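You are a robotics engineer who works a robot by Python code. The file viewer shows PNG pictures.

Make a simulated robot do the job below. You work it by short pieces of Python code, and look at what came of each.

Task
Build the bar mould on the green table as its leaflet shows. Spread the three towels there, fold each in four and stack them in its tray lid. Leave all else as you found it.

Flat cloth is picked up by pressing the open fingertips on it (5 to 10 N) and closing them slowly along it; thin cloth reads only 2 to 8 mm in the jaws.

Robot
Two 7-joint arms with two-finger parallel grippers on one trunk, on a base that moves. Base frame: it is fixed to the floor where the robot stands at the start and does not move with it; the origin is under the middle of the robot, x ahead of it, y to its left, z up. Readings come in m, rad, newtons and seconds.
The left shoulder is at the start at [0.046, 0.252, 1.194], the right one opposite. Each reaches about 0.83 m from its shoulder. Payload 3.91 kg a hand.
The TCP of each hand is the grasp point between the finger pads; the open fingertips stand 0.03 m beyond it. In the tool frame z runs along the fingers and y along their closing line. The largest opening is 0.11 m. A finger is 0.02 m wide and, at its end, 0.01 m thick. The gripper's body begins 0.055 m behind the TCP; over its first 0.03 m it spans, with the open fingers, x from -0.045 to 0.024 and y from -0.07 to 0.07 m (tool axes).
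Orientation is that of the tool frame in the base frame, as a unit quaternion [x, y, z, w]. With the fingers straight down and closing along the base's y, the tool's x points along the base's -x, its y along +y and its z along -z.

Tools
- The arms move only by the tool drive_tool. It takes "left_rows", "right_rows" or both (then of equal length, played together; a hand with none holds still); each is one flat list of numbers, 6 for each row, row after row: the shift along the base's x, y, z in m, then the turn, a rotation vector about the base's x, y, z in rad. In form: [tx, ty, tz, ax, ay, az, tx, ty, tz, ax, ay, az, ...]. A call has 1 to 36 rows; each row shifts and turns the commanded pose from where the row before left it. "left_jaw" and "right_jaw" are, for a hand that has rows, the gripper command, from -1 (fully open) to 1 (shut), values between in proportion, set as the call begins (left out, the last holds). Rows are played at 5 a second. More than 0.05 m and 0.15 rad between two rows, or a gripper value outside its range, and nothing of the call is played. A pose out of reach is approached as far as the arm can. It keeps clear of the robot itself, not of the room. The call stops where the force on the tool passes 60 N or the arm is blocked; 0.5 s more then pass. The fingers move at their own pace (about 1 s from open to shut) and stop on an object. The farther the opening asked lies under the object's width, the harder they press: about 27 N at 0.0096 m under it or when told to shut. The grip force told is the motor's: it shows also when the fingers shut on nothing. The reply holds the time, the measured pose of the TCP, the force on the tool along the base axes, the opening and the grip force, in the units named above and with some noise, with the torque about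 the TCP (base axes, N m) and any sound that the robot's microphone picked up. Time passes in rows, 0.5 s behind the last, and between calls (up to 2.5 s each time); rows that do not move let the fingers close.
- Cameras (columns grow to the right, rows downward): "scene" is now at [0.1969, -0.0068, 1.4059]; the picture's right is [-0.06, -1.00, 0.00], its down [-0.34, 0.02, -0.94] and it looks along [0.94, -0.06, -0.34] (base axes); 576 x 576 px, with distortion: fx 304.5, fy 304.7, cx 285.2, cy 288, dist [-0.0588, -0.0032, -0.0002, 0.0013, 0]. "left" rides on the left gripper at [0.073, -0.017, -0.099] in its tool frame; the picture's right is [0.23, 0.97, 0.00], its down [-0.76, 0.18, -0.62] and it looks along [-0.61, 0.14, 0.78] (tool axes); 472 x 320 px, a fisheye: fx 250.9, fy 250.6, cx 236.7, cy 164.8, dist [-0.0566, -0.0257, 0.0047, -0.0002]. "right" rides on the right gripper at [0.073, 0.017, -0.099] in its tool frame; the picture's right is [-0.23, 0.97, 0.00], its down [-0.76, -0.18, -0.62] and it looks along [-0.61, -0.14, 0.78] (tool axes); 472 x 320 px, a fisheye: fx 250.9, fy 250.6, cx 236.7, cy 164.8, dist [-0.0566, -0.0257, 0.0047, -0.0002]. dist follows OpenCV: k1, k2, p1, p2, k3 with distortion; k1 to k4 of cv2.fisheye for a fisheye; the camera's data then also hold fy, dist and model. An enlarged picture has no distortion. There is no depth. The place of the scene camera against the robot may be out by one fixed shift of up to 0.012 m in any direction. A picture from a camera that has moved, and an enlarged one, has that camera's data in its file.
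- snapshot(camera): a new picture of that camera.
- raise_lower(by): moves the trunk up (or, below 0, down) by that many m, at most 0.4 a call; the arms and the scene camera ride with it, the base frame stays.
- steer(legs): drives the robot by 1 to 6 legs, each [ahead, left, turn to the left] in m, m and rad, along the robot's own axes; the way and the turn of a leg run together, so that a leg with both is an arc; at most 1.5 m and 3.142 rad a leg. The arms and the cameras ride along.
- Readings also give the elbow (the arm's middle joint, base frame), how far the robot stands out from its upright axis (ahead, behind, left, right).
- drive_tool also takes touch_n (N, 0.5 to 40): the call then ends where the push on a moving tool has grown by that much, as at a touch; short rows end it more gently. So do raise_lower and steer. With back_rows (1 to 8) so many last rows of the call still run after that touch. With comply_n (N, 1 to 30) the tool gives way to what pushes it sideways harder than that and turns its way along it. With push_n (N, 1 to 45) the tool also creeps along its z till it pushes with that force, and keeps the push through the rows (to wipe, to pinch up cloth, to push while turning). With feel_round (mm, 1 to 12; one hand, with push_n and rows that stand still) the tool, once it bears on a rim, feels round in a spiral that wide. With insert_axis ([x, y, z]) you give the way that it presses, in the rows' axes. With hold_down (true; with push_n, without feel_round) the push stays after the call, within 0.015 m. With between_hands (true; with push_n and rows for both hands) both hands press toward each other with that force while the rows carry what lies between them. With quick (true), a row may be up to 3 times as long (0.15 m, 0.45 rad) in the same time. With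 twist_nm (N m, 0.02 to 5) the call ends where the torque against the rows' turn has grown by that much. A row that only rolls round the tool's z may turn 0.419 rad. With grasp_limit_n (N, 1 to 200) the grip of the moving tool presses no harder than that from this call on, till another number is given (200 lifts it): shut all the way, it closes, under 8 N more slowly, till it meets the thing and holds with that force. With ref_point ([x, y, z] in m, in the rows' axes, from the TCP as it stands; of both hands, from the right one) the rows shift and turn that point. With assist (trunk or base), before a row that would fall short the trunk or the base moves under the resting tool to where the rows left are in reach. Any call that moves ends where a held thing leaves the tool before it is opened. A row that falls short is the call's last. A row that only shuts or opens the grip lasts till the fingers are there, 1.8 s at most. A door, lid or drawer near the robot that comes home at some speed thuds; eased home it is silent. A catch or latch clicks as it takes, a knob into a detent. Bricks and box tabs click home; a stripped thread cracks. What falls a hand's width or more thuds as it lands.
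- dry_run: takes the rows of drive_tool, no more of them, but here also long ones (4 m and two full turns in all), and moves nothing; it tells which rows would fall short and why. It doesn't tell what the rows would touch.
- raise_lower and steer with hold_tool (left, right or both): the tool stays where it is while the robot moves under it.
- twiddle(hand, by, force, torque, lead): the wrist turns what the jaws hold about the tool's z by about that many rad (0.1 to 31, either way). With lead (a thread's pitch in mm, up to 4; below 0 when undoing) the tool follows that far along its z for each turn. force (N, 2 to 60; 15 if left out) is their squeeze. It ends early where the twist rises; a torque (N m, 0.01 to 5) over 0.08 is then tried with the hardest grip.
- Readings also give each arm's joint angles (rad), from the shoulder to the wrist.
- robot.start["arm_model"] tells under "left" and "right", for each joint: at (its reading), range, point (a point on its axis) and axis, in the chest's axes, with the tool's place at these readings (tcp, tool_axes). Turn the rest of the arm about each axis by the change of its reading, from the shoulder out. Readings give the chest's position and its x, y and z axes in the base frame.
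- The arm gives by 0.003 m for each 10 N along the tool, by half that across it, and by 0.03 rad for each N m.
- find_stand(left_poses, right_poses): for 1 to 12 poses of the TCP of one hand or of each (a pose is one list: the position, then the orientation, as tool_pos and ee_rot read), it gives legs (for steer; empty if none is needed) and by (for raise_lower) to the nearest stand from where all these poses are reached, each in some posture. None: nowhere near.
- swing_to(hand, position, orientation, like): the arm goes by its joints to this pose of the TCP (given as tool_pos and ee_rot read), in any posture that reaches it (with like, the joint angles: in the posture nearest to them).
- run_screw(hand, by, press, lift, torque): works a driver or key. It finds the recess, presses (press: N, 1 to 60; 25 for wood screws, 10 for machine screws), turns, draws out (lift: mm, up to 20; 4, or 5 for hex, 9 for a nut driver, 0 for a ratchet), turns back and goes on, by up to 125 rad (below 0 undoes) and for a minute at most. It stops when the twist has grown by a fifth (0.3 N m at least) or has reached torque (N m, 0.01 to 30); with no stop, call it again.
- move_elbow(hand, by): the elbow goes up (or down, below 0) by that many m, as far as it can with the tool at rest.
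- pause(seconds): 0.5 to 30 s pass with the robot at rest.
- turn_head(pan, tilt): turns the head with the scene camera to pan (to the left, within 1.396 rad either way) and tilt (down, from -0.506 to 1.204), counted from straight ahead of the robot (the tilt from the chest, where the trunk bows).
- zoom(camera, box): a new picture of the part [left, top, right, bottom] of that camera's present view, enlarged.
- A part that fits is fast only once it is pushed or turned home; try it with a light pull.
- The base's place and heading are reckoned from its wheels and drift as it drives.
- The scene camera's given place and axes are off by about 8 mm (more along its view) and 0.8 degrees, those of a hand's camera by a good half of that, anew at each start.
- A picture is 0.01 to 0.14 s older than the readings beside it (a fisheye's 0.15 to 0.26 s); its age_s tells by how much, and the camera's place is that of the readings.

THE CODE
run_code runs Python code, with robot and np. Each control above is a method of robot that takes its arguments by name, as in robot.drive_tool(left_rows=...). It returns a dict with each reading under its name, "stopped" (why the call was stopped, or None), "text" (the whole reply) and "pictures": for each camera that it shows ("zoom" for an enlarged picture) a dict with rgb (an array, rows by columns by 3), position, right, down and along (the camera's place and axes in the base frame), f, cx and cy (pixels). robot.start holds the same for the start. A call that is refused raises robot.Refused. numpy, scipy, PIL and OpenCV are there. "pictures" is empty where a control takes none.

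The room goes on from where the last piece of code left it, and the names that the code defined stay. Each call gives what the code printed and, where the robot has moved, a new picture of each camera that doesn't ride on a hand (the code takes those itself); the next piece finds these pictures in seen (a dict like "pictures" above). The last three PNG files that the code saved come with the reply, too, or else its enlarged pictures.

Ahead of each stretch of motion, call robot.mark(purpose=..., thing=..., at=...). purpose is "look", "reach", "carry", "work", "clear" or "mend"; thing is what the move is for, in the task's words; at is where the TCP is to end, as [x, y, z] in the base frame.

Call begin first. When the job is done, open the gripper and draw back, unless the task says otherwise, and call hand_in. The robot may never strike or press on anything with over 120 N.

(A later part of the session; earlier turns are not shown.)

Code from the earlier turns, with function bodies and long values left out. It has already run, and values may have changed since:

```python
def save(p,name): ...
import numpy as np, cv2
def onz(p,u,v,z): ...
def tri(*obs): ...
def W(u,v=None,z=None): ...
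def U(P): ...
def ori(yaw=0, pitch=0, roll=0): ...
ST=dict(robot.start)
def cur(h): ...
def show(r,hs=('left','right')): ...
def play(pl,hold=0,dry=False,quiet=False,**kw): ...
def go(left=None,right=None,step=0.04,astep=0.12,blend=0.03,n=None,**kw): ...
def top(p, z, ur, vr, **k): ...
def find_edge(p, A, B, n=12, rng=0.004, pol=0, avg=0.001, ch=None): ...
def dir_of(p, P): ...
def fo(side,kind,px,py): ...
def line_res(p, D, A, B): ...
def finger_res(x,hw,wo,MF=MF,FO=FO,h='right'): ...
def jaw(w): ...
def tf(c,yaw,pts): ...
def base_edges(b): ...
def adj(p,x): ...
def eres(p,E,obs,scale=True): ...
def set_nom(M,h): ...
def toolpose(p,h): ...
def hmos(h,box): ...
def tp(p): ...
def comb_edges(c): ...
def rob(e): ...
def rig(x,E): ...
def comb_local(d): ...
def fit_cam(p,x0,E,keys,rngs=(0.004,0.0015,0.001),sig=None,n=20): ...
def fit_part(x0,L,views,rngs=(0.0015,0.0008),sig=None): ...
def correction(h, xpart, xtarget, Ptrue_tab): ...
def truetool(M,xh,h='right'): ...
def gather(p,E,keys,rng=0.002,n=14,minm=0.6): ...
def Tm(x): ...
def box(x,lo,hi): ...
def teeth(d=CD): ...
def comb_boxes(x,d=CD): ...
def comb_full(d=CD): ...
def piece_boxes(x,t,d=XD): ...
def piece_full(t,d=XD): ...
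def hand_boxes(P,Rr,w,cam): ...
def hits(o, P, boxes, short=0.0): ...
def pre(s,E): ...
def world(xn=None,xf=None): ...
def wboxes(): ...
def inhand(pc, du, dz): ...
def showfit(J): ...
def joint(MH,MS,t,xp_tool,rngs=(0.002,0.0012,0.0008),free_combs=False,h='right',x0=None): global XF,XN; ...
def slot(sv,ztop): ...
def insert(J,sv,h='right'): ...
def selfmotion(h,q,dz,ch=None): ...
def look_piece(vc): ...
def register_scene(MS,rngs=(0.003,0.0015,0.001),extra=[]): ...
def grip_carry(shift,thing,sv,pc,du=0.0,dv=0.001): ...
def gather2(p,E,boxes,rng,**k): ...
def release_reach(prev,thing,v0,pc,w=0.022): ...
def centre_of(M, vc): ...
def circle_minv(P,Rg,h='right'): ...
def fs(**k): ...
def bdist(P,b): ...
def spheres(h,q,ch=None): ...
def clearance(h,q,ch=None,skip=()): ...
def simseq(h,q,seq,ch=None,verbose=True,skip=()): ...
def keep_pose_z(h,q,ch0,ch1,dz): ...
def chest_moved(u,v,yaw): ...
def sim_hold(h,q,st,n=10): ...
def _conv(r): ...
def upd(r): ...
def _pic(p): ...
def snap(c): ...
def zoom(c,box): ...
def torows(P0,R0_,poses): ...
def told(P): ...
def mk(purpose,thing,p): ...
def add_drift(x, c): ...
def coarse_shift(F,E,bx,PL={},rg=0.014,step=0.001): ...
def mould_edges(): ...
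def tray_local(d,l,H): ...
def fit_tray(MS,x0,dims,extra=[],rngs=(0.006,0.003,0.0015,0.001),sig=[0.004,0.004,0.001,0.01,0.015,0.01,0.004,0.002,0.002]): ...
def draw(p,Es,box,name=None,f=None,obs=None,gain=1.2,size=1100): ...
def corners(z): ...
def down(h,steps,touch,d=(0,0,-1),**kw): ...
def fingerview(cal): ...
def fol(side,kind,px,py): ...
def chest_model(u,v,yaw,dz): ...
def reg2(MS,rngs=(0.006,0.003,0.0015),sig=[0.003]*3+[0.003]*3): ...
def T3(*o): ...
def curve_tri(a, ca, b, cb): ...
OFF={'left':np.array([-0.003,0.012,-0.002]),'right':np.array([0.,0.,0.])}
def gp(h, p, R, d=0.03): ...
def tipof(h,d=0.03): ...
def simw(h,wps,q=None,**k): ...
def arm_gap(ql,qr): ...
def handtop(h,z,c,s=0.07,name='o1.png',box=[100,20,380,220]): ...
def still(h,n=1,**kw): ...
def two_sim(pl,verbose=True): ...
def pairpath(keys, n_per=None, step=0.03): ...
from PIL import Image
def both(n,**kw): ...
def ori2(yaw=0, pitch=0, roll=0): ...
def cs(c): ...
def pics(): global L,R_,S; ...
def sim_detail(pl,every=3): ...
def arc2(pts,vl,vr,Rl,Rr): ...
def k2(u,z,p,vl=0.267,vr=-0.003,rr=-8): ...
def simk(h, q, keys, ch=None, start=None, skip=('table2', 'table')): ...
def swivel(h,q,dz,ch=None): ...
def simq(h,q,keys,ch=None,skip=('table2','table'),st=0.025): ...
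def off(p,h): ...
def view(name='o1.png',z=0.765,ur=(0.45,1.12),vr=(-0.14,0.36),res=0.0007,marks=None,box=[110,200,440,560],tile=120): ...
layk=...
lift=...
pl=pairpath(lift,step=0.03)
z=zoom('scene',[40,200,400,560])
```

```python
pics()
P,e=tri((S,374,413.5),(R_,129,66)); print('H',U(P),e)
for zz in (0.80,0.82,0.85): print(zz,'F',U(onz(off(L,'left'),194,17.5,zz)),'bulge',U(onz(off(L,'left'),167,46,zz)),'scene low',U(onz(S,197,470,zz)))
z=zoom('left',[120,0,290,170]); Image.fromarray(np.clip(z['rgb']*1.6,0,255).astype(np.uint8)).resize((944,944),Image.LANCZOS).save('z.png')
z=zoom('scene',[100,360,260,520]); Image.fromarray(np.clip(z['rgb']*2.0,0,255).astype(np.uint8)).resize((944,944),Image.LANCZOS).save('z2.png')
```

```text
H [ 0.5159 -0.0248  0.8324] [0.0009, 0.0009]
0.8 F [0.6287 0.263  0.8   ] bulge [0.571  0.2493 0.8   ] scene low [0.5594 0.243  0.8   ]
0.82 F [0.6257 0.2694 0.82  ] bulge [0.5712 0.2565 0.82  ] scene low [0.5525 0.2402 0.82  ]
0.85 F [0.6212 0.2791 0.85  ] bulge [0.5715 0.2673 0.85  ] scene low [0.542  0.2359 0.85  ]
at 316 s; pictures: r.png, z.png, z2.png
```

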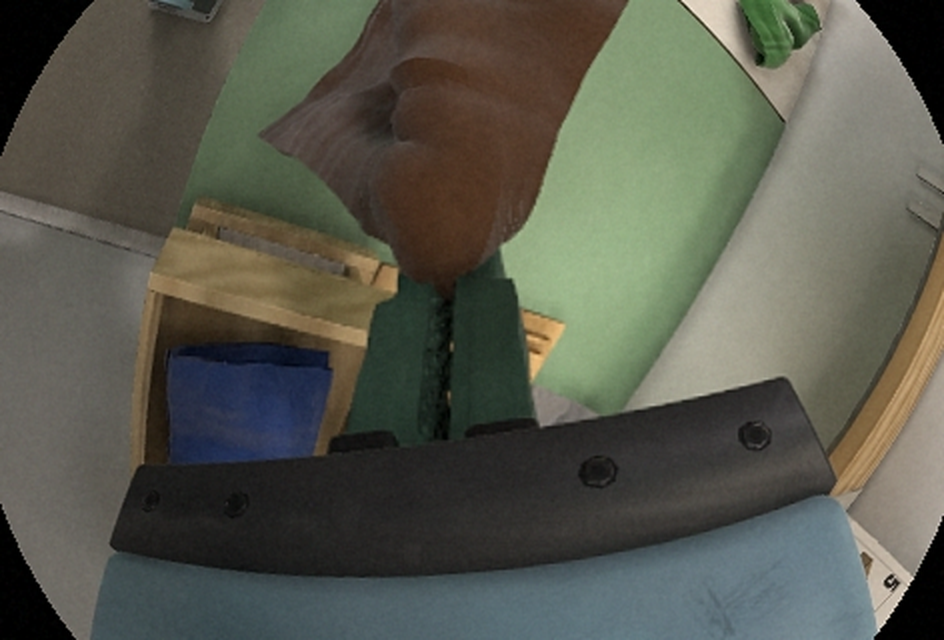

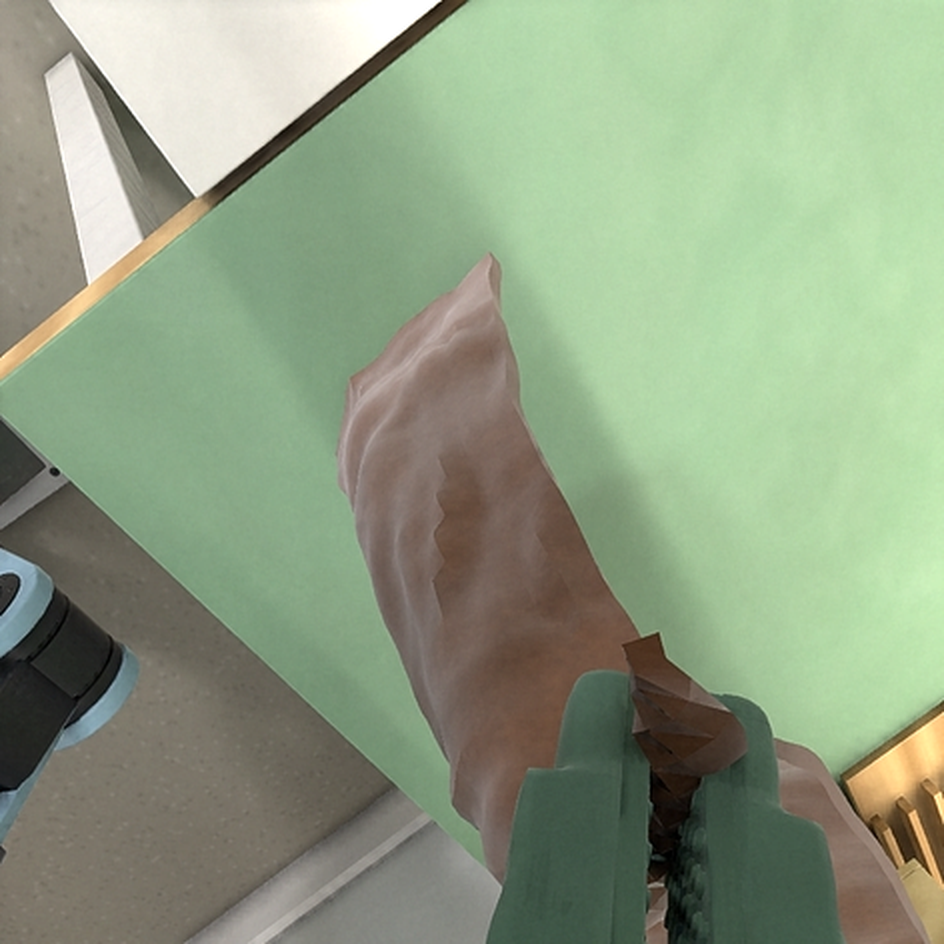

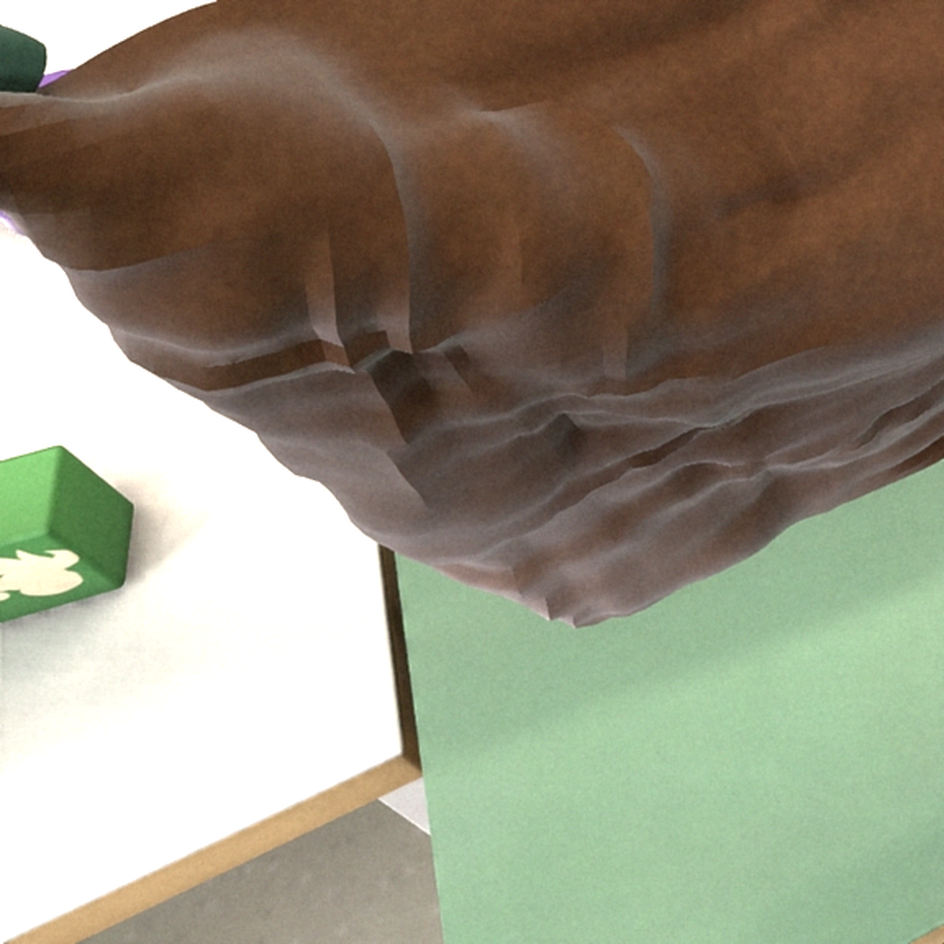

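```python
layk=[((0.535,0.32,1.03),ori2(-120,10,-16),(0.535,0.02,1.03),ori2(-50,5,10)),
      ((0.52,0.325,0.99),ori2(-115,8,-15),(0.525,0.024,0.99),ori2(-52,2,8)),
      ((0.57,0.305,0.965),ori2(-118,12,-13),(0.57,0.004,0.965),ori2(-52,8,5)),
      ((0.66,0.292,0.90),ori2(-125,16,-8),(0.66,-0.009,0.90),ori2(-55,10,-3)),
      ((0.79,0.29,0.795),ori2(-132,20,-4),(0.79,-0.011,0.795),ori2(-50,12,-4)),
      ((0.845,0.29,0.774),ori2(-135,22,0),(0.845,-0.011,0.774),ori2(-45,14,-4))]
qsave=ST['right_joint angles']
for dz in (0.05,0.08):
    ST['right_joint angles']=list(swivel('right',qsave,dz)); print(dz,np.round(ST['right_joint angles'],2))
    pl=pairpath(layk,step=0.025); q=two_sim(pl); sim_detail(pl,4)
ST['right_joint angles']=qsave
```

```text
0.05 [ 2.38  1.2  -1.41  2.36  1.83 -1.47  2.03]
21 rows {'gap': (0.12, 'body', 'cam', 20), 'left': (0.071, 'body', 'table', 20), 'right': (0.034, 'body', 'trayF', 14)} err 0.000 marg 0.07 [ 1.8   0.21 -1.63  1.17  1.04 -1.18 -1.27] [ 1.91  0.52 -1.78  1.24  1.31 -1.14  1.6 ]
0  | l el [0.54 0.64 1.16] q [ 2.1  0.6 -1.1  2.3  1.6 -1.6 -0.5] (0.267, 'elbow', 'shelf') | r el [ 0.4  -0.33  1.18] q [ 2.4  1.2 -1.4  2.4  1.9 -1.5  2.1] (0.082, 'elbow', 'wallR')
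4  | l el [0.53 0.66 1.12] q [ 2.   0.7 -1.2  2.4  1.6 -1.6 -0.3] (0.279, 'elbow', 'shelf') | r el [ 0.44 -0.31  1.18] q [ 2.3  1.  -1.5  2.4  1.8 -1.5  2.3] (0.104, 'elbow', 'wallR')
8  | l el [0.55 0.63 1.1 ] q [ 1.9  0.6 -1.4  2.2  1.3 -1.6 -0.5] (0.229, 'body', 'shelf') | r el [ 0.46 -0.29  1.16] q [ 2.2  1.  -1.7  2.3  1.5 -1.5  2.2] (0.094, 'body', 'trayL')
12  | l el [0.56 0.6  1.08] q [ 1.9  0.5 -1.5  1.9  1.1 -1.4 -0.8] (0.181, 'body', 'shelf') | r el [ 0.5  -0.26  1.13] q [ 2.1  0.8 -1.7  2.   1.3 -1.4  2.1] (0.049, 'body', 'trayL')
16  | l el [0.56 0.57 1.05] q [ 1.8  0.4 -1.6  1.6  1.1 -1.3 -1. ] (0.137, 'wrist', 'shelf') | r el [ 0.53 -0.22  1.1 ] q [ 2.   0.7 -1.8  1.6  1.3 -1.3  1.9] (0.048, 'body', 'trayF')
20  | l el [0.57 0.51 1.04] q [ 1.8  0.2 -1.6  1.2  1.  -1.2 -1.3] (0.104, 'wrist', 'shelf') | r el [ 0.56 -0.17  1.08] q [ 1.9  0.5 -1.8  1.2  1.3 -1.1  1.6] (0.043, 'fore', 'trayF')
0.08 [ 2.67  1.2  -1.74  2.36  1.87 -1.36  2.  ]
21 rows {'gap': (0.12, 'body', 'cam', 20), 'left': (0.071, 'body', 'table', 20), 'right': (0.034, 'body', 'trayF', 14)} err 0.000 marg 0.07 [ 1.8   0.21 -1.63  1.17  1.04 -1.18 -1.27] [ 2.04  0.48 -2.02  1.24  1.47 -1.01  1.63]
0  | l el [0.54 0.64 1.16] q [ 2.1  0.6 -1.1  2.3  1.6 -1.6 -0.5] (0.267, 'elbow', 'shelf') | r el [ 0.39 -0.33  1.22] q [ 2.7  1.2 -1.7  2.4  1.9 -1.4  2.1] (0.082, 'elbow', 'wallR')
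4  | l el [0.53 0.66 1.12] q [ 2.   0.7 -1.2  2.4  1.6 -1.6 -0.3] (0.279, 'elbow', 'shelf') | r el [ 0.43 -0.3   1.22] q [ 2.6  1.  -1.8  2.4  1.8 -1.3  2.3] (0.106, 'elbow', 'wallR')
8  | l el [0.55 0.63 1.1 ] q [ 1.9  0.6 -1.4  2.2  1.3 -1.6 -0.5] (0.229, 'body', 'shelf') | r el [ 0.46 -0.29  1.2 ] q [ 2.5  0.9 -2.   2.3  1.6 -1.3  2.2] (0.094, 'body', 'trayL')
12  | l el [0.56 0.6  1.08] q [ 1.9  0.5 -1.5  1.9  1.1 -1.4 -0.8] (0.181, 'body', 'shelf') | r el [ 0.5  -0.25  1.18] q [ 2.3  0.8 -2.   2.   1.4 -1.2  2.1] (0.049, 'body', 'trayL')
16  | l el [0.56 0.57 1.05] q [ 1.8  0.4 -1.6  1.6  1.1 -1.3 -1. ] (0.137, 'wrist', 'shelf') | r el [ 0.54 -0.21  1.15] q [ 2.2  0.6 -2.   1.6  1.4 -1.1  1.9] (0.048, 'body', 'trayF')
20  | l el [0.57 0.51 1.04] q [ 1.8  0.2 -1.6  1.2  1.  -1.2 -1.3] (0.104, 'wrist', 'shelf') | r el [ 0.56 -0.16  1.11] q [ 2.   0.5 -2.   1.2  1.5 -1.   1.6] (0.055, 'fore', 'trayL')
at 316 s; pictures: none, as the robot has not moved
```

```python
mk('work','brown towel: spread it flat on the table',(0.838,-0.009,0.803))
r=upd(robot.move_elbow(hand='right',by=0.06)); show(r,['right'])
pl=pairpath(layk[:4],step=0.022); q=two_sim(pl)
r=play(pl,hold=2)
pics(); M=view(ur=(0.42,0.92),vr=(-0.14,0.42),box=[90,260,420,560])
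```

```text
t=317.4 stopped=None
 right uvz=[ 0.5718 -0.0145  1.0867] zax=[ 0.26   0.252 -0.932] yax=[0.685 0.632 0.362] F=[-0.3  0.   0.1] Tq=[-0.02 -0.04  0.02] w=0.0045 g=6.4 elbow=[ 0.391 -0.332  1.19 ] q=[ 2.46  1.2  -1.51  2.36  1.84 -1.44  2.02]
14 rows {'gap': (0.127, 'body', 'cam', 13), 'left': (0.199, 'body', 'shelf', 13), 'right': (0.069, 'body', 'trayL', 13)} err 0.000 marg 0.06 [ 1.91  0.53 -1.47  2.05  1.2  -1.5  -0.66] [ 2.22  0.89 -1.81  2.11  1.42 -1.42  2.19]
t=320.8 stopped=None
 left uvz=[0.6545 0.2836 0.9307] zax=[ 0.278 -0.13  -0.952] yax=[ 0.787 -0.537  0.303] F=[ 0.2 -0.2 -0.1] Tq=[-0.01  0.03  0.06] w=0.0051 g=18.6 elbow=[0.552 0.612 1.091] q=[ 1.89  0.52 -1.47  2.04  1.19 -1.5  -0.66]
 right uvz=[ 0.6552 -0.0079  0.929 ] zax=[ 0.173 -0.047 -0.984] yax=[0.804 0.583 0.114] F=[-0.5  0.2  0.3] Tq=[-0.   -0.06  0.02] w=0.0045 g=6.2 elbow=[ 0.485 -0.272  1.161] q=[ 2.19  0.89 -1.8   2.1   1.41 -1.41  2.18]
  >> left_mean force: [0.14, 0.07, -0.13] | right_mean force: [0.04, 0.19, 0.08] | left joints allow a turn about the tool's z of: [2.443, -3.84] | right joints allow a turn about the tool's z of: [0.698, -5.061]
at 321 s; pictures: scene, l.png, r.png, o1.png
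```

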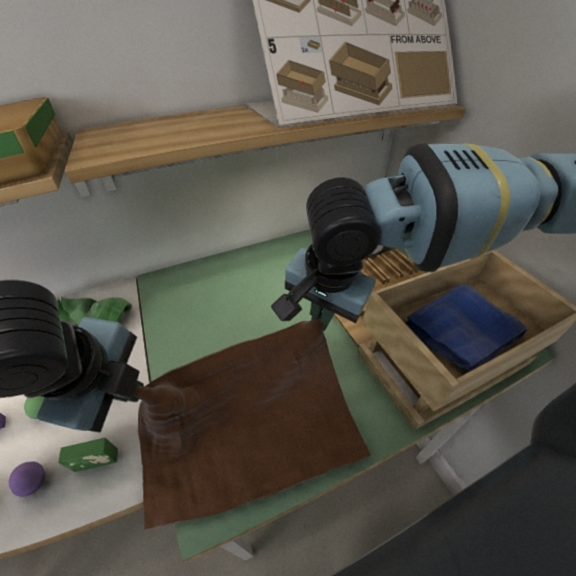

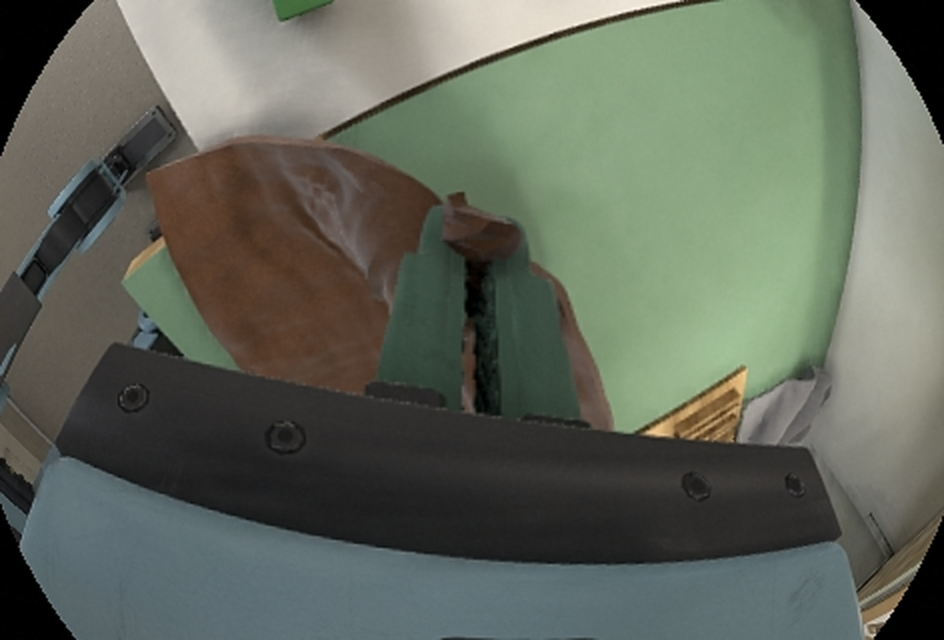

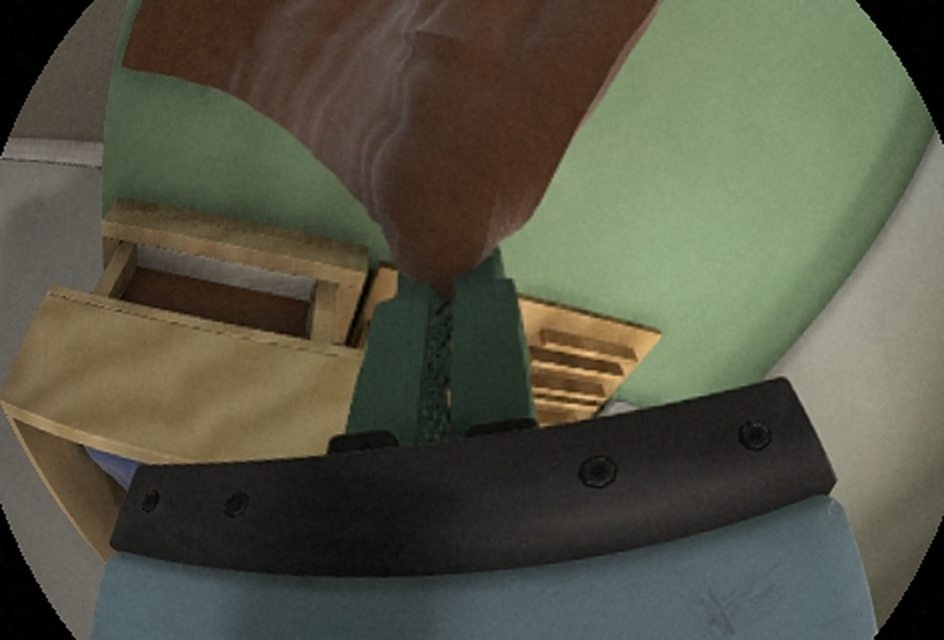

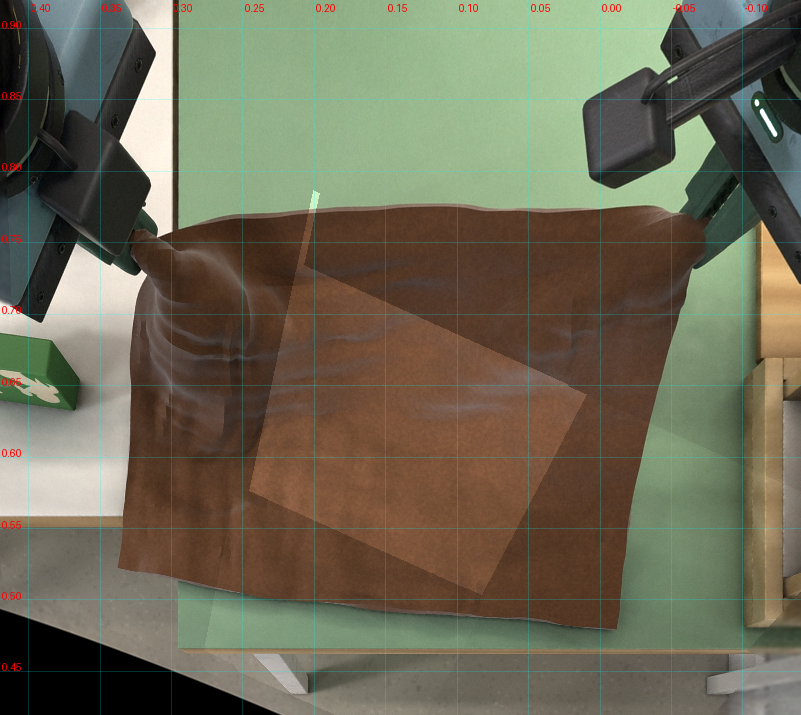

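```python
k2_=[((0.755,0.282,0.81),ori2(-130,18,-5),(0.755,-0.019,0.815),ori2(-55,11,-5)),
     ((0.795,0.28,0.783),ori2(-134,19,-2),(0.795,-0.021,0.783),ori2(-48,11,-4)),
     ((0.825,0.28,0.773),ori2(-135,19,0),(0.825,-0.021,0.772),ori2(-45,11,-3))]
pl=pairpath(k2_,step=0.02); q=two_sim(pl)
r=play(pl,hold=1)
pics(); M=view(ur=(0.5,0.92),vr=(-0.14,0.38),box=[90,260,420,530])
```

```text
12 rows {'gap': (0.119, 'body', 'cam', 6), 'left': (0.073, 'body', 'table', 11), 'right': (0.029, 'body', 'trayF', 5)} err 0.000 marg 0.45 [ 1.78  0.2  -1.63  1.19  1.07 -1.21 -1.26] [ 1.93  0.55 -1.85  1.28  1.39 -1.12  1.59]
t=323.9 stopped=None
 left uvz=[0.8185 0.268  0.8036] zax=[ 0.324 -0.007 -0.946] yax=[ 0.664 -0.71   0.233] F=[-0.7  0.6  1.4] Tq=[-0.07 -0.05  0.03] w=0.0051 g=18.7 elbow=[0.573 0.509 1.047] q=[ 1.78  0.2  -1.62  1.19  1.08 -1.21 -1.27]
 right uvz=[ 0.8186 -0.0194  0.8013] zax=[ 0.194 -0.051 -0.98 ] yax=[0.695 0.711 0.101] F=[-0.3 -0.4  0.4] Tq=[ 0.03 -0.01  0.  ] w=0.0045 g=6.3 elbow=[ 0.549 -0.184  1.089] q=[ 1.92  0.56 -1.82  1.28  1.37 -1.13  1.6 ]
  >> left joints allow a turn about the tool's z of: [1.745, -5.061] | right joints allow a turn about the tool's z of: [1.396, -4.538]
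at 324 s; pictures: scene, l.png, r.png, o1.png
```

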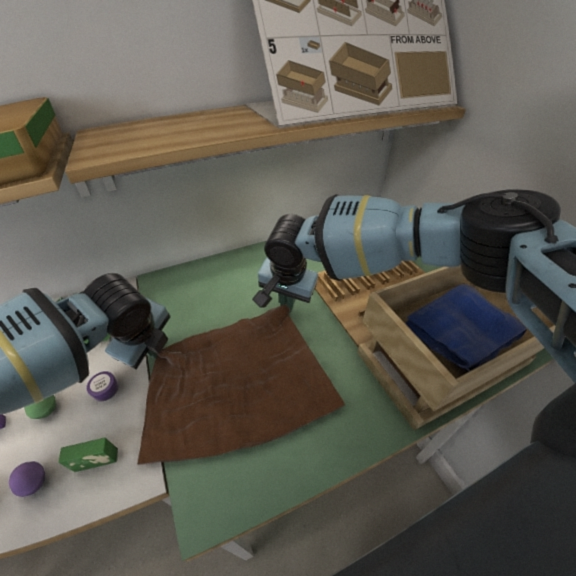

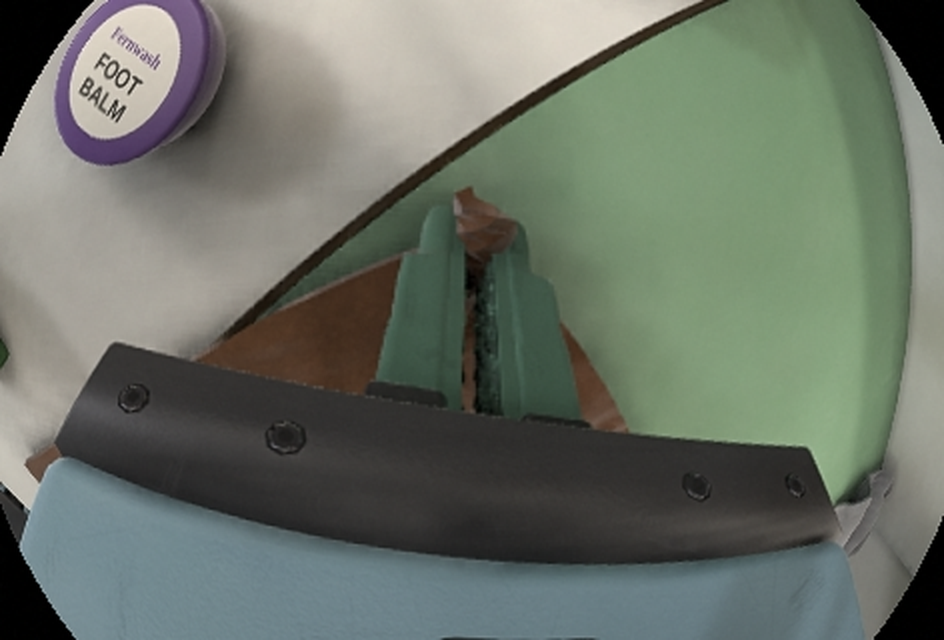

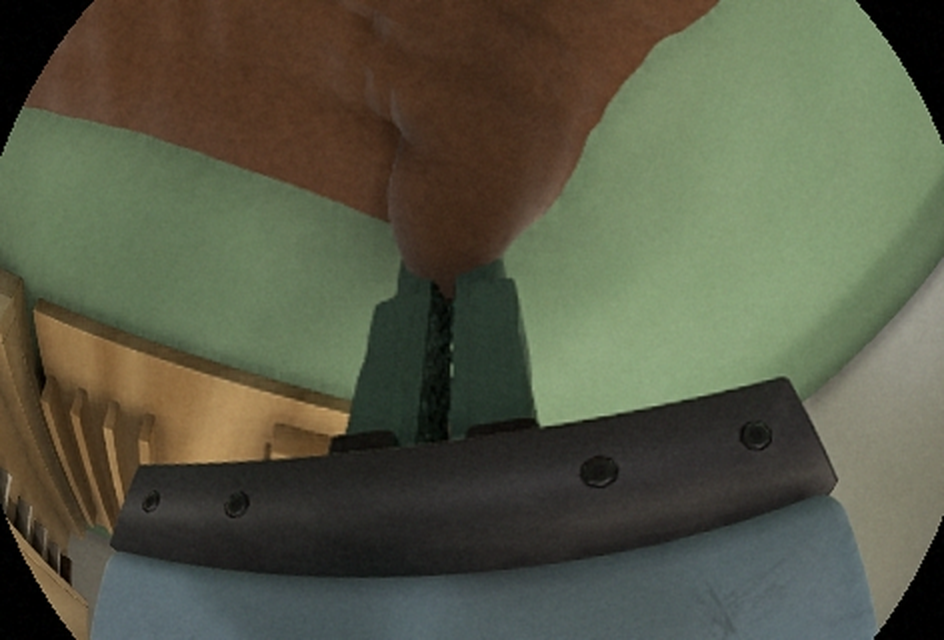

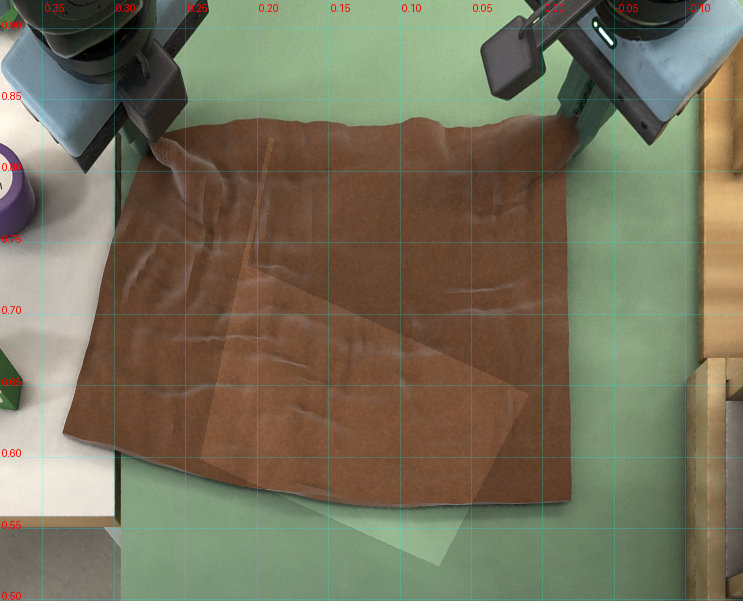

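```python
mk('reach','brown towel, near edge',(0.60,0.02,0.80))
keys=[((0.826,0.281,0.80),ori2(-133,19,0),(0.826,-0.021,0.80),ori2(-42,11,-3)),
      ((0.78,0.282,0.84),ori2(-120,14,0),(0.78,-0.005,0.84),ori2(0,8,-5)),
      ((0.68,0.285,0.84),ori2(-102,5,0),(0.68,0.02,0.84),ori2(55,3,-8)),
      ((0.62,0.285,0.815),ori2(-92,0,0),(0.60,0.02,0.815),ori2(90,0,-8))]
pl=pairpath(keys,step=0.035); pl={h:[cur(h)]*3+pl[h] for h in pl}; q=two_sim(pl)
r=play(pl,hold=2,left_jaw=jaw(0.06),right_jaw=jaw(0.06))
M=view(ur=(0.5,0.92),vr=(-0.14,0.38),box=[90,260,420,530])
handtop('left',0.765,(0.62,0.285),s=0.08,name='o2.png'); handtop('right',0.765,(0.61,0.02),s=0.08,name='o3.png')
```

```text
25 rows {'gap': (0.077, 'body', 'body', 22), 'left': (0.074, 'body', 'table', 0), 'right': (0.039, 'fore', 'trayL', 0)} err 0.000 marg 0.41 [ 1.72  0.4  -1.5   1.86  1.27 -1.6  -0.17] [ 2.11  0.71 -1.99  2.1   1.4  -1.36 -0.15]
t=330.3 stopped=None
 left uvz=[0.6223 0.2732 0.8464] zax=[ 0.001  0.002 -1.   ] yax=[ 1.    -0.028  0.001] F=[0.  0.  0.2] Tq=[0. 0. 0.] w=0.0602 g=0.0 elbow=[0.553 0.574 1.034] q=[ 1.71  0.4  -1.49  1.86  1.26 -1.61 -0.16]
 right uvz=[0.5997 0.0247 0.8452] zax=[ 0.002 -0.135 -0.991] yax=[-1.     0.    -0.002] F=[ 0.  -0.4  0.6] Tq=[ 0.05 -0.    0.  ] w=0.0602 g=0.0 elbow=[ 0.524 -0.228  1.143] q=[ 2.12  0.71 -2.    2.1   1.4  -1.35 -0.15]
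  >> left_mean force: [0.2, 0.1, 0.2] | right_mean force: [-0.25, -0.09, 0.34] | left joints allow a turn about the tool's z of: [2.793, -3.316] | right joints allow a turn about the tool's z of: [3.142, -2.793]
at 330 s; pictures: scene, o1.png, o2.png, o3.png
```

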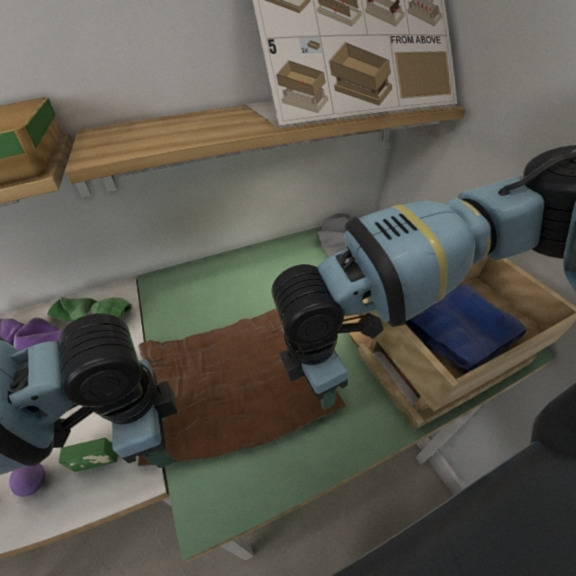

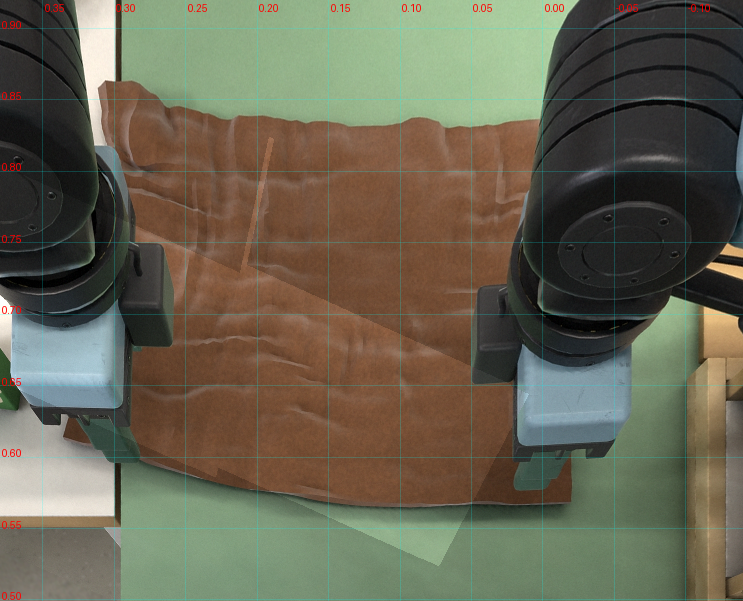

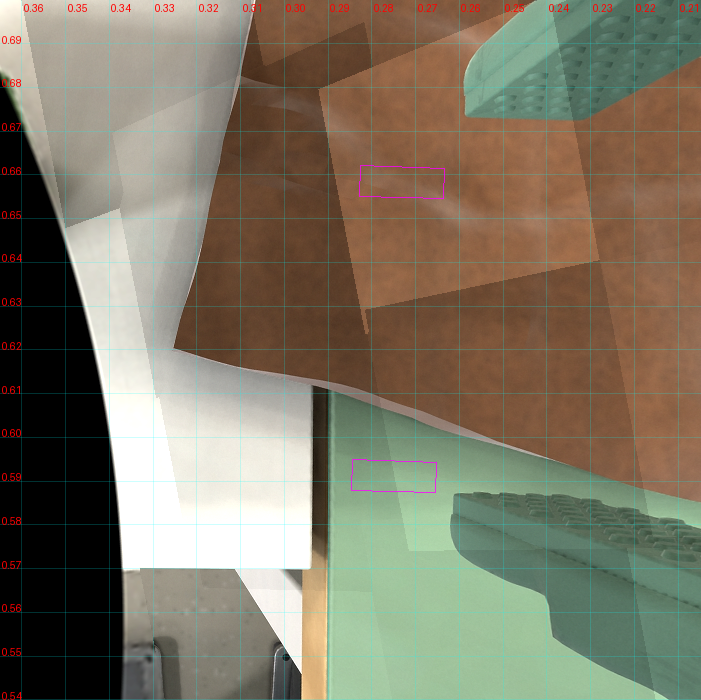

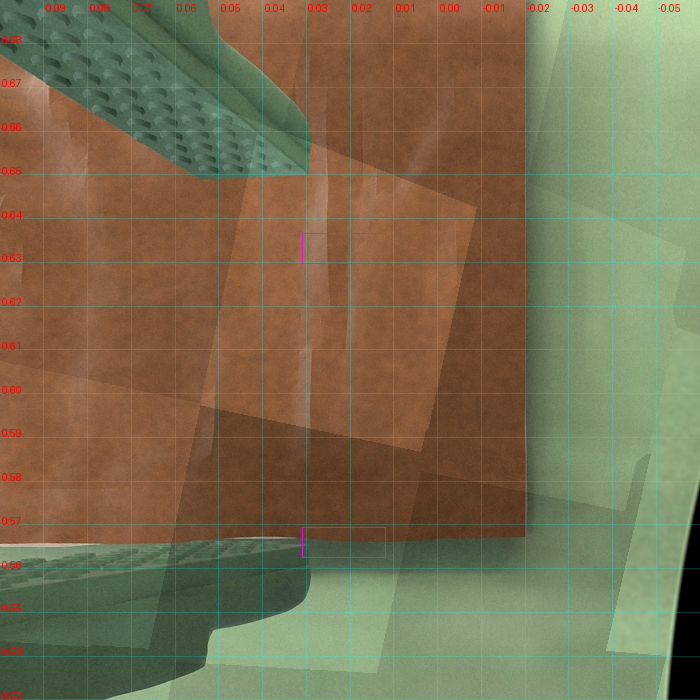

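```python
keys=[((0.630,0.286,0.79),ori2(-104,0,0),(0.5915,0.02,0.79),ori2(90,0,-6)),((0.630,0.286,0.770),ori2(-105,0,0),(0.5915,0.02,0.770),ori2(90,0,-6))]
pl=pairpath(keys,step=0.02); two_sim(pl); r=play(pl,quiet=True,left_jaw=jaw(0.04),right_jaw=jaw(0.04))
r=both(6,push_n=6)
print(tipof('left'),tipof('right'))
mk('work','brown towel: first fold',(0.77,0.0,0.83))
if min(ST['left_force'][2],ST['right_force'][2])>3.5:
    r=both(5,left_jaw=1,right_jaw=1,push_n=6)
pics(); M=view(ur=(0.5,0.92),vr=(-0.14,0.38),box=[90,260,420,530])
```

```text
4 rows {'gap': (0.079, 'body', 'body', 0), 'left': (0.089, 'body', 'table', 3), 'right': (0.033, 'cam', 'trayL', 2)} err 0.000 marg 0.40 [ 1.67  0.39 -1.56  1.77  1.21 -1.52 -0.44] [ 2.03  0.71 -2.04  2.08  1.3  -1.27 -0.14]
t=332.9 stopped=None
 left uvz=[0.6332 0.2739 0.7973] zax=[-0.     0.003 -1.   ] yax=[ 0.965 -0.262 -0.001] F=[-0.6  0.8  6.7] Tq=[0.04 0.   0.01] w=0.0403 g=0.1 elbow=[0.55  0.57  1.011] q=[ 1.68  0.39 -1.55  1.78  1.21 -1.53 -0.44]
 right uvz=[0.5916 0.0233 0.7946] zax=[ 0.006 -0.111 -0.994] yax=[-1.    -0.    -0.006] F=[-0.5  0.5  6.1] Tq=[ 0.05 -0.08  0.  ] w=0.0403 g=0.7 elbow=[ 0.524 -0.23   1.108] q=[ 2.03  0.72 -2.02  2.09  1.29 -1.29 -0.13]
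  >> left_mean force: [-0.19, 0.46, 3.36] | right_mean force: [-0.13, 0.18, 3.16] | left joints allow a turn about the tool's z of: [2.618, -3.665] | right joints allow a turn about the tool's z of: [3.316, -2.967]
[0.6301 0.286  0.7653] [0.5918 0.02   0.7648]
t=335.5 stopped=None
 left uvz=[0.6337 0.2736 0.7974] zax=[-0.001 -0.001 -1.   ] yax=[ 0.965 -0.262 -0.001] F=[-1.  -0.6  5.1] Tq=[-0.02  0.04  0.02] w=0.0042 g=27.0 elbow=[0.55  0.57  1.011] q=[ 1.68  0.39 -1.54  1.78  1.21 -1.53 -0.45]
 right uvz=[0.5925 0.0226 0.7947] zax=[ 0.002 -0.103 -0.995] yax=[-1.    -0.003 -0.001] F=[-0.1  0.5  5.1] Tq=[ 0.11 -0.03  0.  ] w=0.0042 g=26.6 elbow=[ 0.523 -0.232  1.108] q=[ 2.03  0.72 -2.02  2.09  1.29 -1.28 -0.14]
  >> left_mean force: [-0.97, 0.33, 6.03] | right_mean force: [0.27, 0.34, 6.07] | left joints allow a turn about the tool's z of: [2.618, -3.665] | right joints allow a turn about the tool's z of: [3.316, -2.967]
at 336 s; pictures: scene, l.png, r.png, o1.png
```

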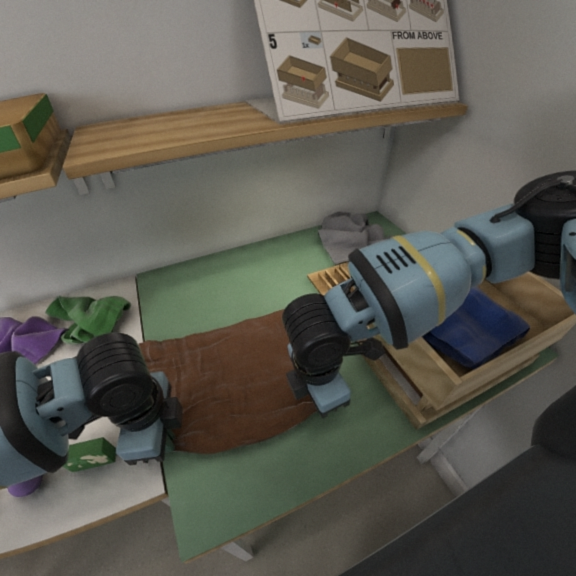

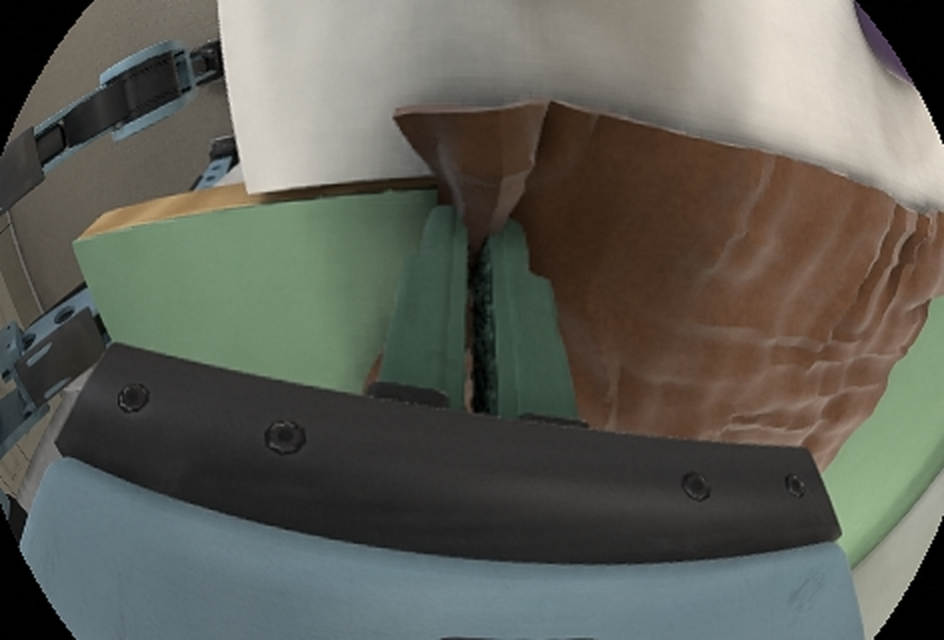

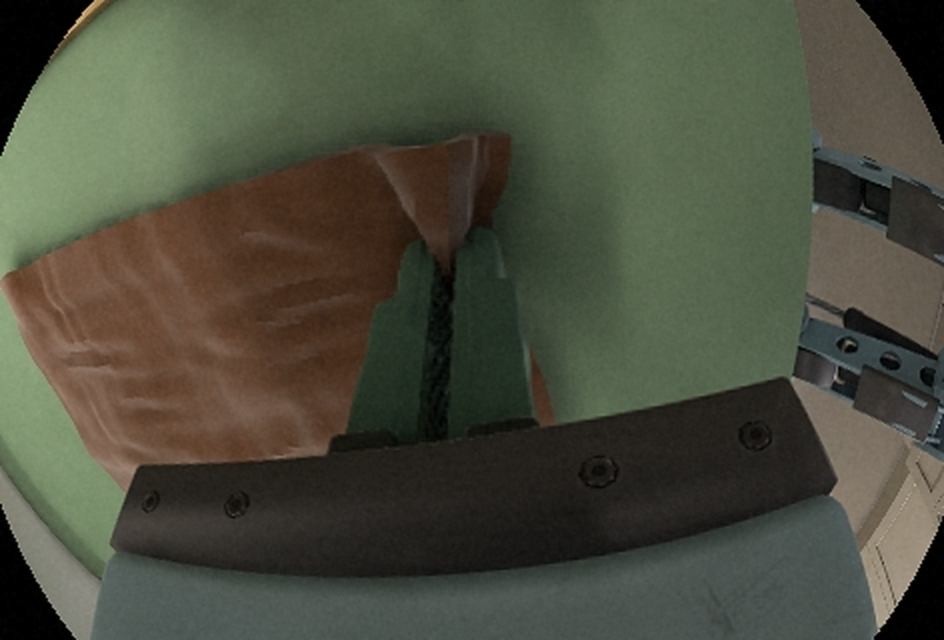

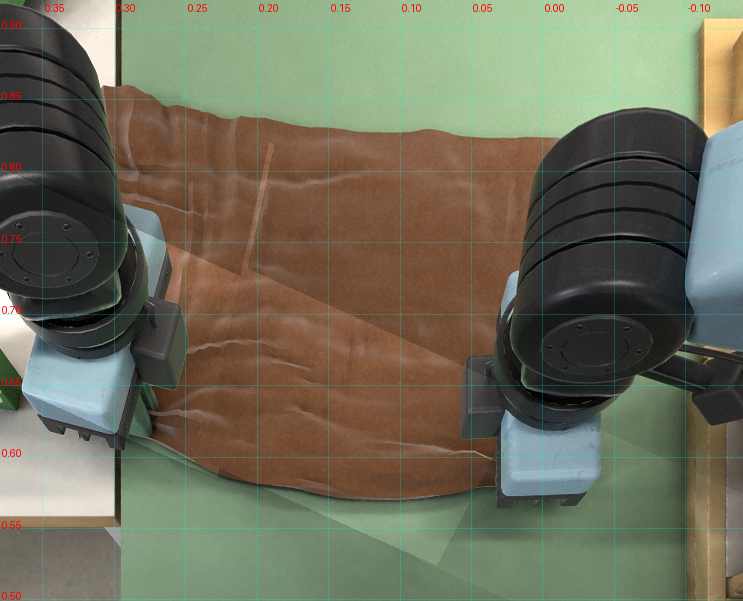

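```python
keys=[((0.622,0.285,0.771),ori2(-101,0,0),(0.592,0.018,0.770),ori2(90,0,-6)),((0.590,0.283,0.773),ori2(-90,0,0),(0.592,0.015,0.773),ori2(90,0,-7))]
pl=pairpath(keys,step=0.014); two_sim(pl); r=play(pl,hold=1)
pics(); M=view(ur=(0.5,0.92),vr=(-0.14,0.38),box=[90,260,420,530])
for h,c in (('left',L),('right',R_)): top(c,0.765,(0.55,0.9),(0.2,0.38) if h=='left' else (-0.1,0.08),res=0.0005,grid=0.05,gain=1.5,name='t_%s.png'%h)
```

```text
5 rows {'gap': (0.081, 'body', 'body', 3), 'left': (0.088, 'body', 'table', 0), 'right': (0.03, 'cam', 'trayL', 1)} err 0.000 marg 0.41 [ 1.64  0.41 -1.53  1.92  1.17 -1.59 -0.07] [ 2.05  0.73 -2.02  2.1   1.31 -1.31 -0.14]
t=336.9 stopped=None
 left uvz=[0.5928 0.2718 0.8027] zax=[ 0.    -0.003 -1.   ] yax=[ 1.    -0.004  0.   ] F=[ 0.2  0.1 -0.1] Tq=[-0.02  0.   -0.07] w=0.0038 g=27.0 elbow=[0.543 0.577 0.998] q=[ 1.63  0.41 -1.52  1.92  1.16 -1.59 -0.08]
 right uvz=[0.591  0.0184 0.8003] zax=[-0.    -0.129 -0.992] yax=[-1.     0.006 -0.   ] F=[ 0.2 -0.2  0.6] Tq=[0.04 0.01 0.01] w=0.0042 g=26.6 elbow=[ 0.523 -0.232  1.111] q=[ 2.04  0.72 -2.02  2.1   1.3  -1.31 -0.13]
  >> left joints allow a turn about the tool's z of: [2.967, -3.316] | right joints allow a turn about the tool's z of: [3.142, -2.967]
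at 337 s; pictures: scene, o1.png, t_left.png, t_right.png
```

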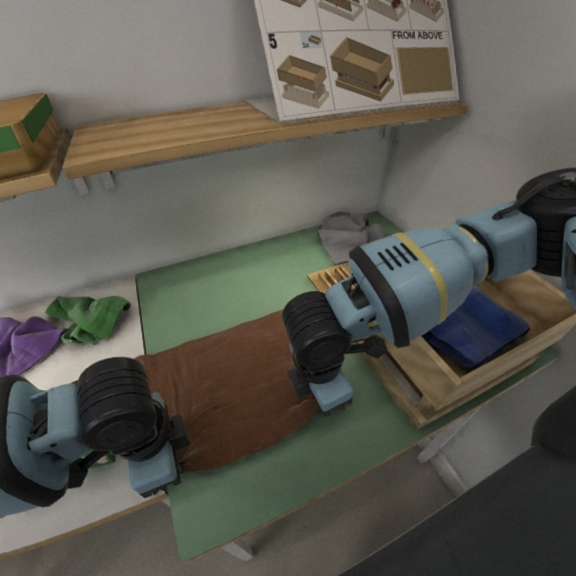

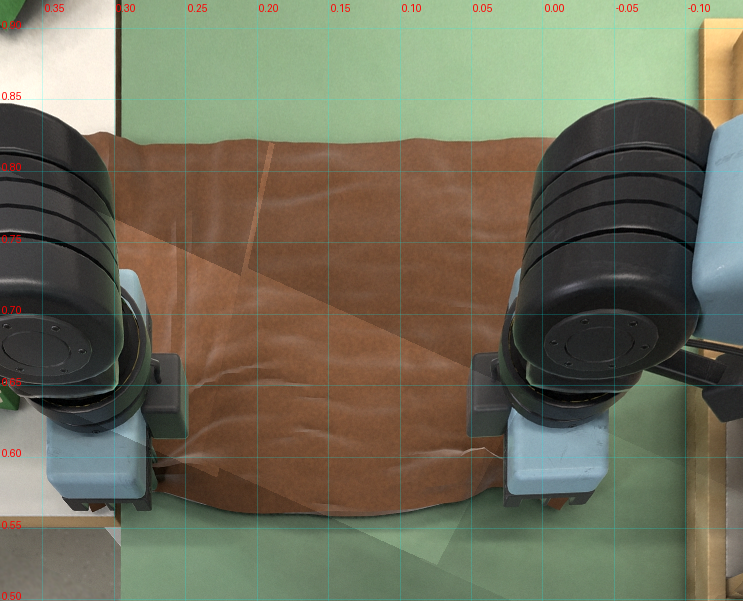

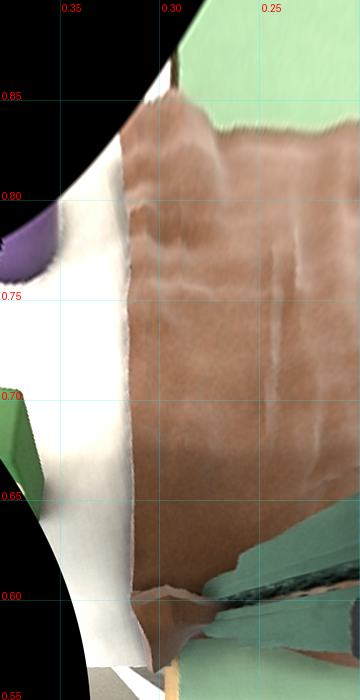

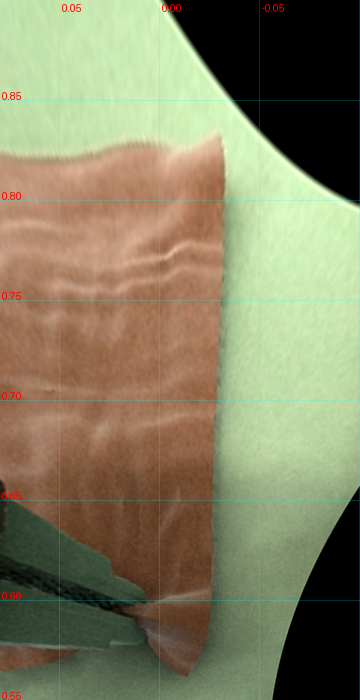

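```python
pts=[(0.596,0.788,0.05),(0.615,0.818,0.2),(0.65,0.842,0.4),(0.69,0.847,0.6),(0.735,0.828,0.8),(0.762,0.80,1.0)]
keys=arc2(pts,lambda f:0.283-0.001*f,lambda f:0.015-0.004*f,lambda f:ori2(-90,-10*f,0),lambda f:ori2(90,-10*f,-7))
pl=pairpath(keys,step=0.018); q=two_sim(pl)
r=play(pl,hold=1)
M=view(ur=(0.6,0.92),vr=(-0.14,0.38),box=[110,280,380,460])
```

```text
14 rows {'gap': (0.081, 'body', 'body', 0), 'left': (0.05, 'wrist', 'shelf', 13), 'right': (0.03, 'cam', 'trayL', 0)} err 0.000 marg 0.31 [ 1.78  0.11 -1.42  0.96  1.41 -1.64 -0.73] [ 2.02  0.43 -1.89  1.21  1.7  -1.46 -0.8 ]
t=340.1 stopped=None
 left uvz=[0.77   0.2695 0.8308] zax=[-0.177  0.008 -0.984] yax=[ 0.984  0.002 -0.176] F=[ 0.1  0.1 -0.1] Tq=[-0.05 -0.06  0.  ] w=0.0038 g=27.0 elbow=[0.577 0.477 1.043] q=[ 1.78  0.1  -1.42  0.96  1.4  -1.64 -0.73]
 right uvz=[0.7677 0.0149 0.8293] zax=[-0.173 -0.117 -0.978] yax=[-0.985  0.017  0.172] F=[-0.1 -0.3  0.3] Tq=[ 0.05 -0.08  0.  ] w=0.0042 g=27.3 elbow=[ 0.57  -0.145  1.108] q=[ 2.02  0.43 -1.89  1.21  1.7  -1.46 -0.8 ]
  >> left joints allow a turn about the tool's z of: [2.269, -3.84] | right joints allow a turn about the tool's z of: [3.84, -2.094]
at 340 s; pictures: scene, o1.png
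```

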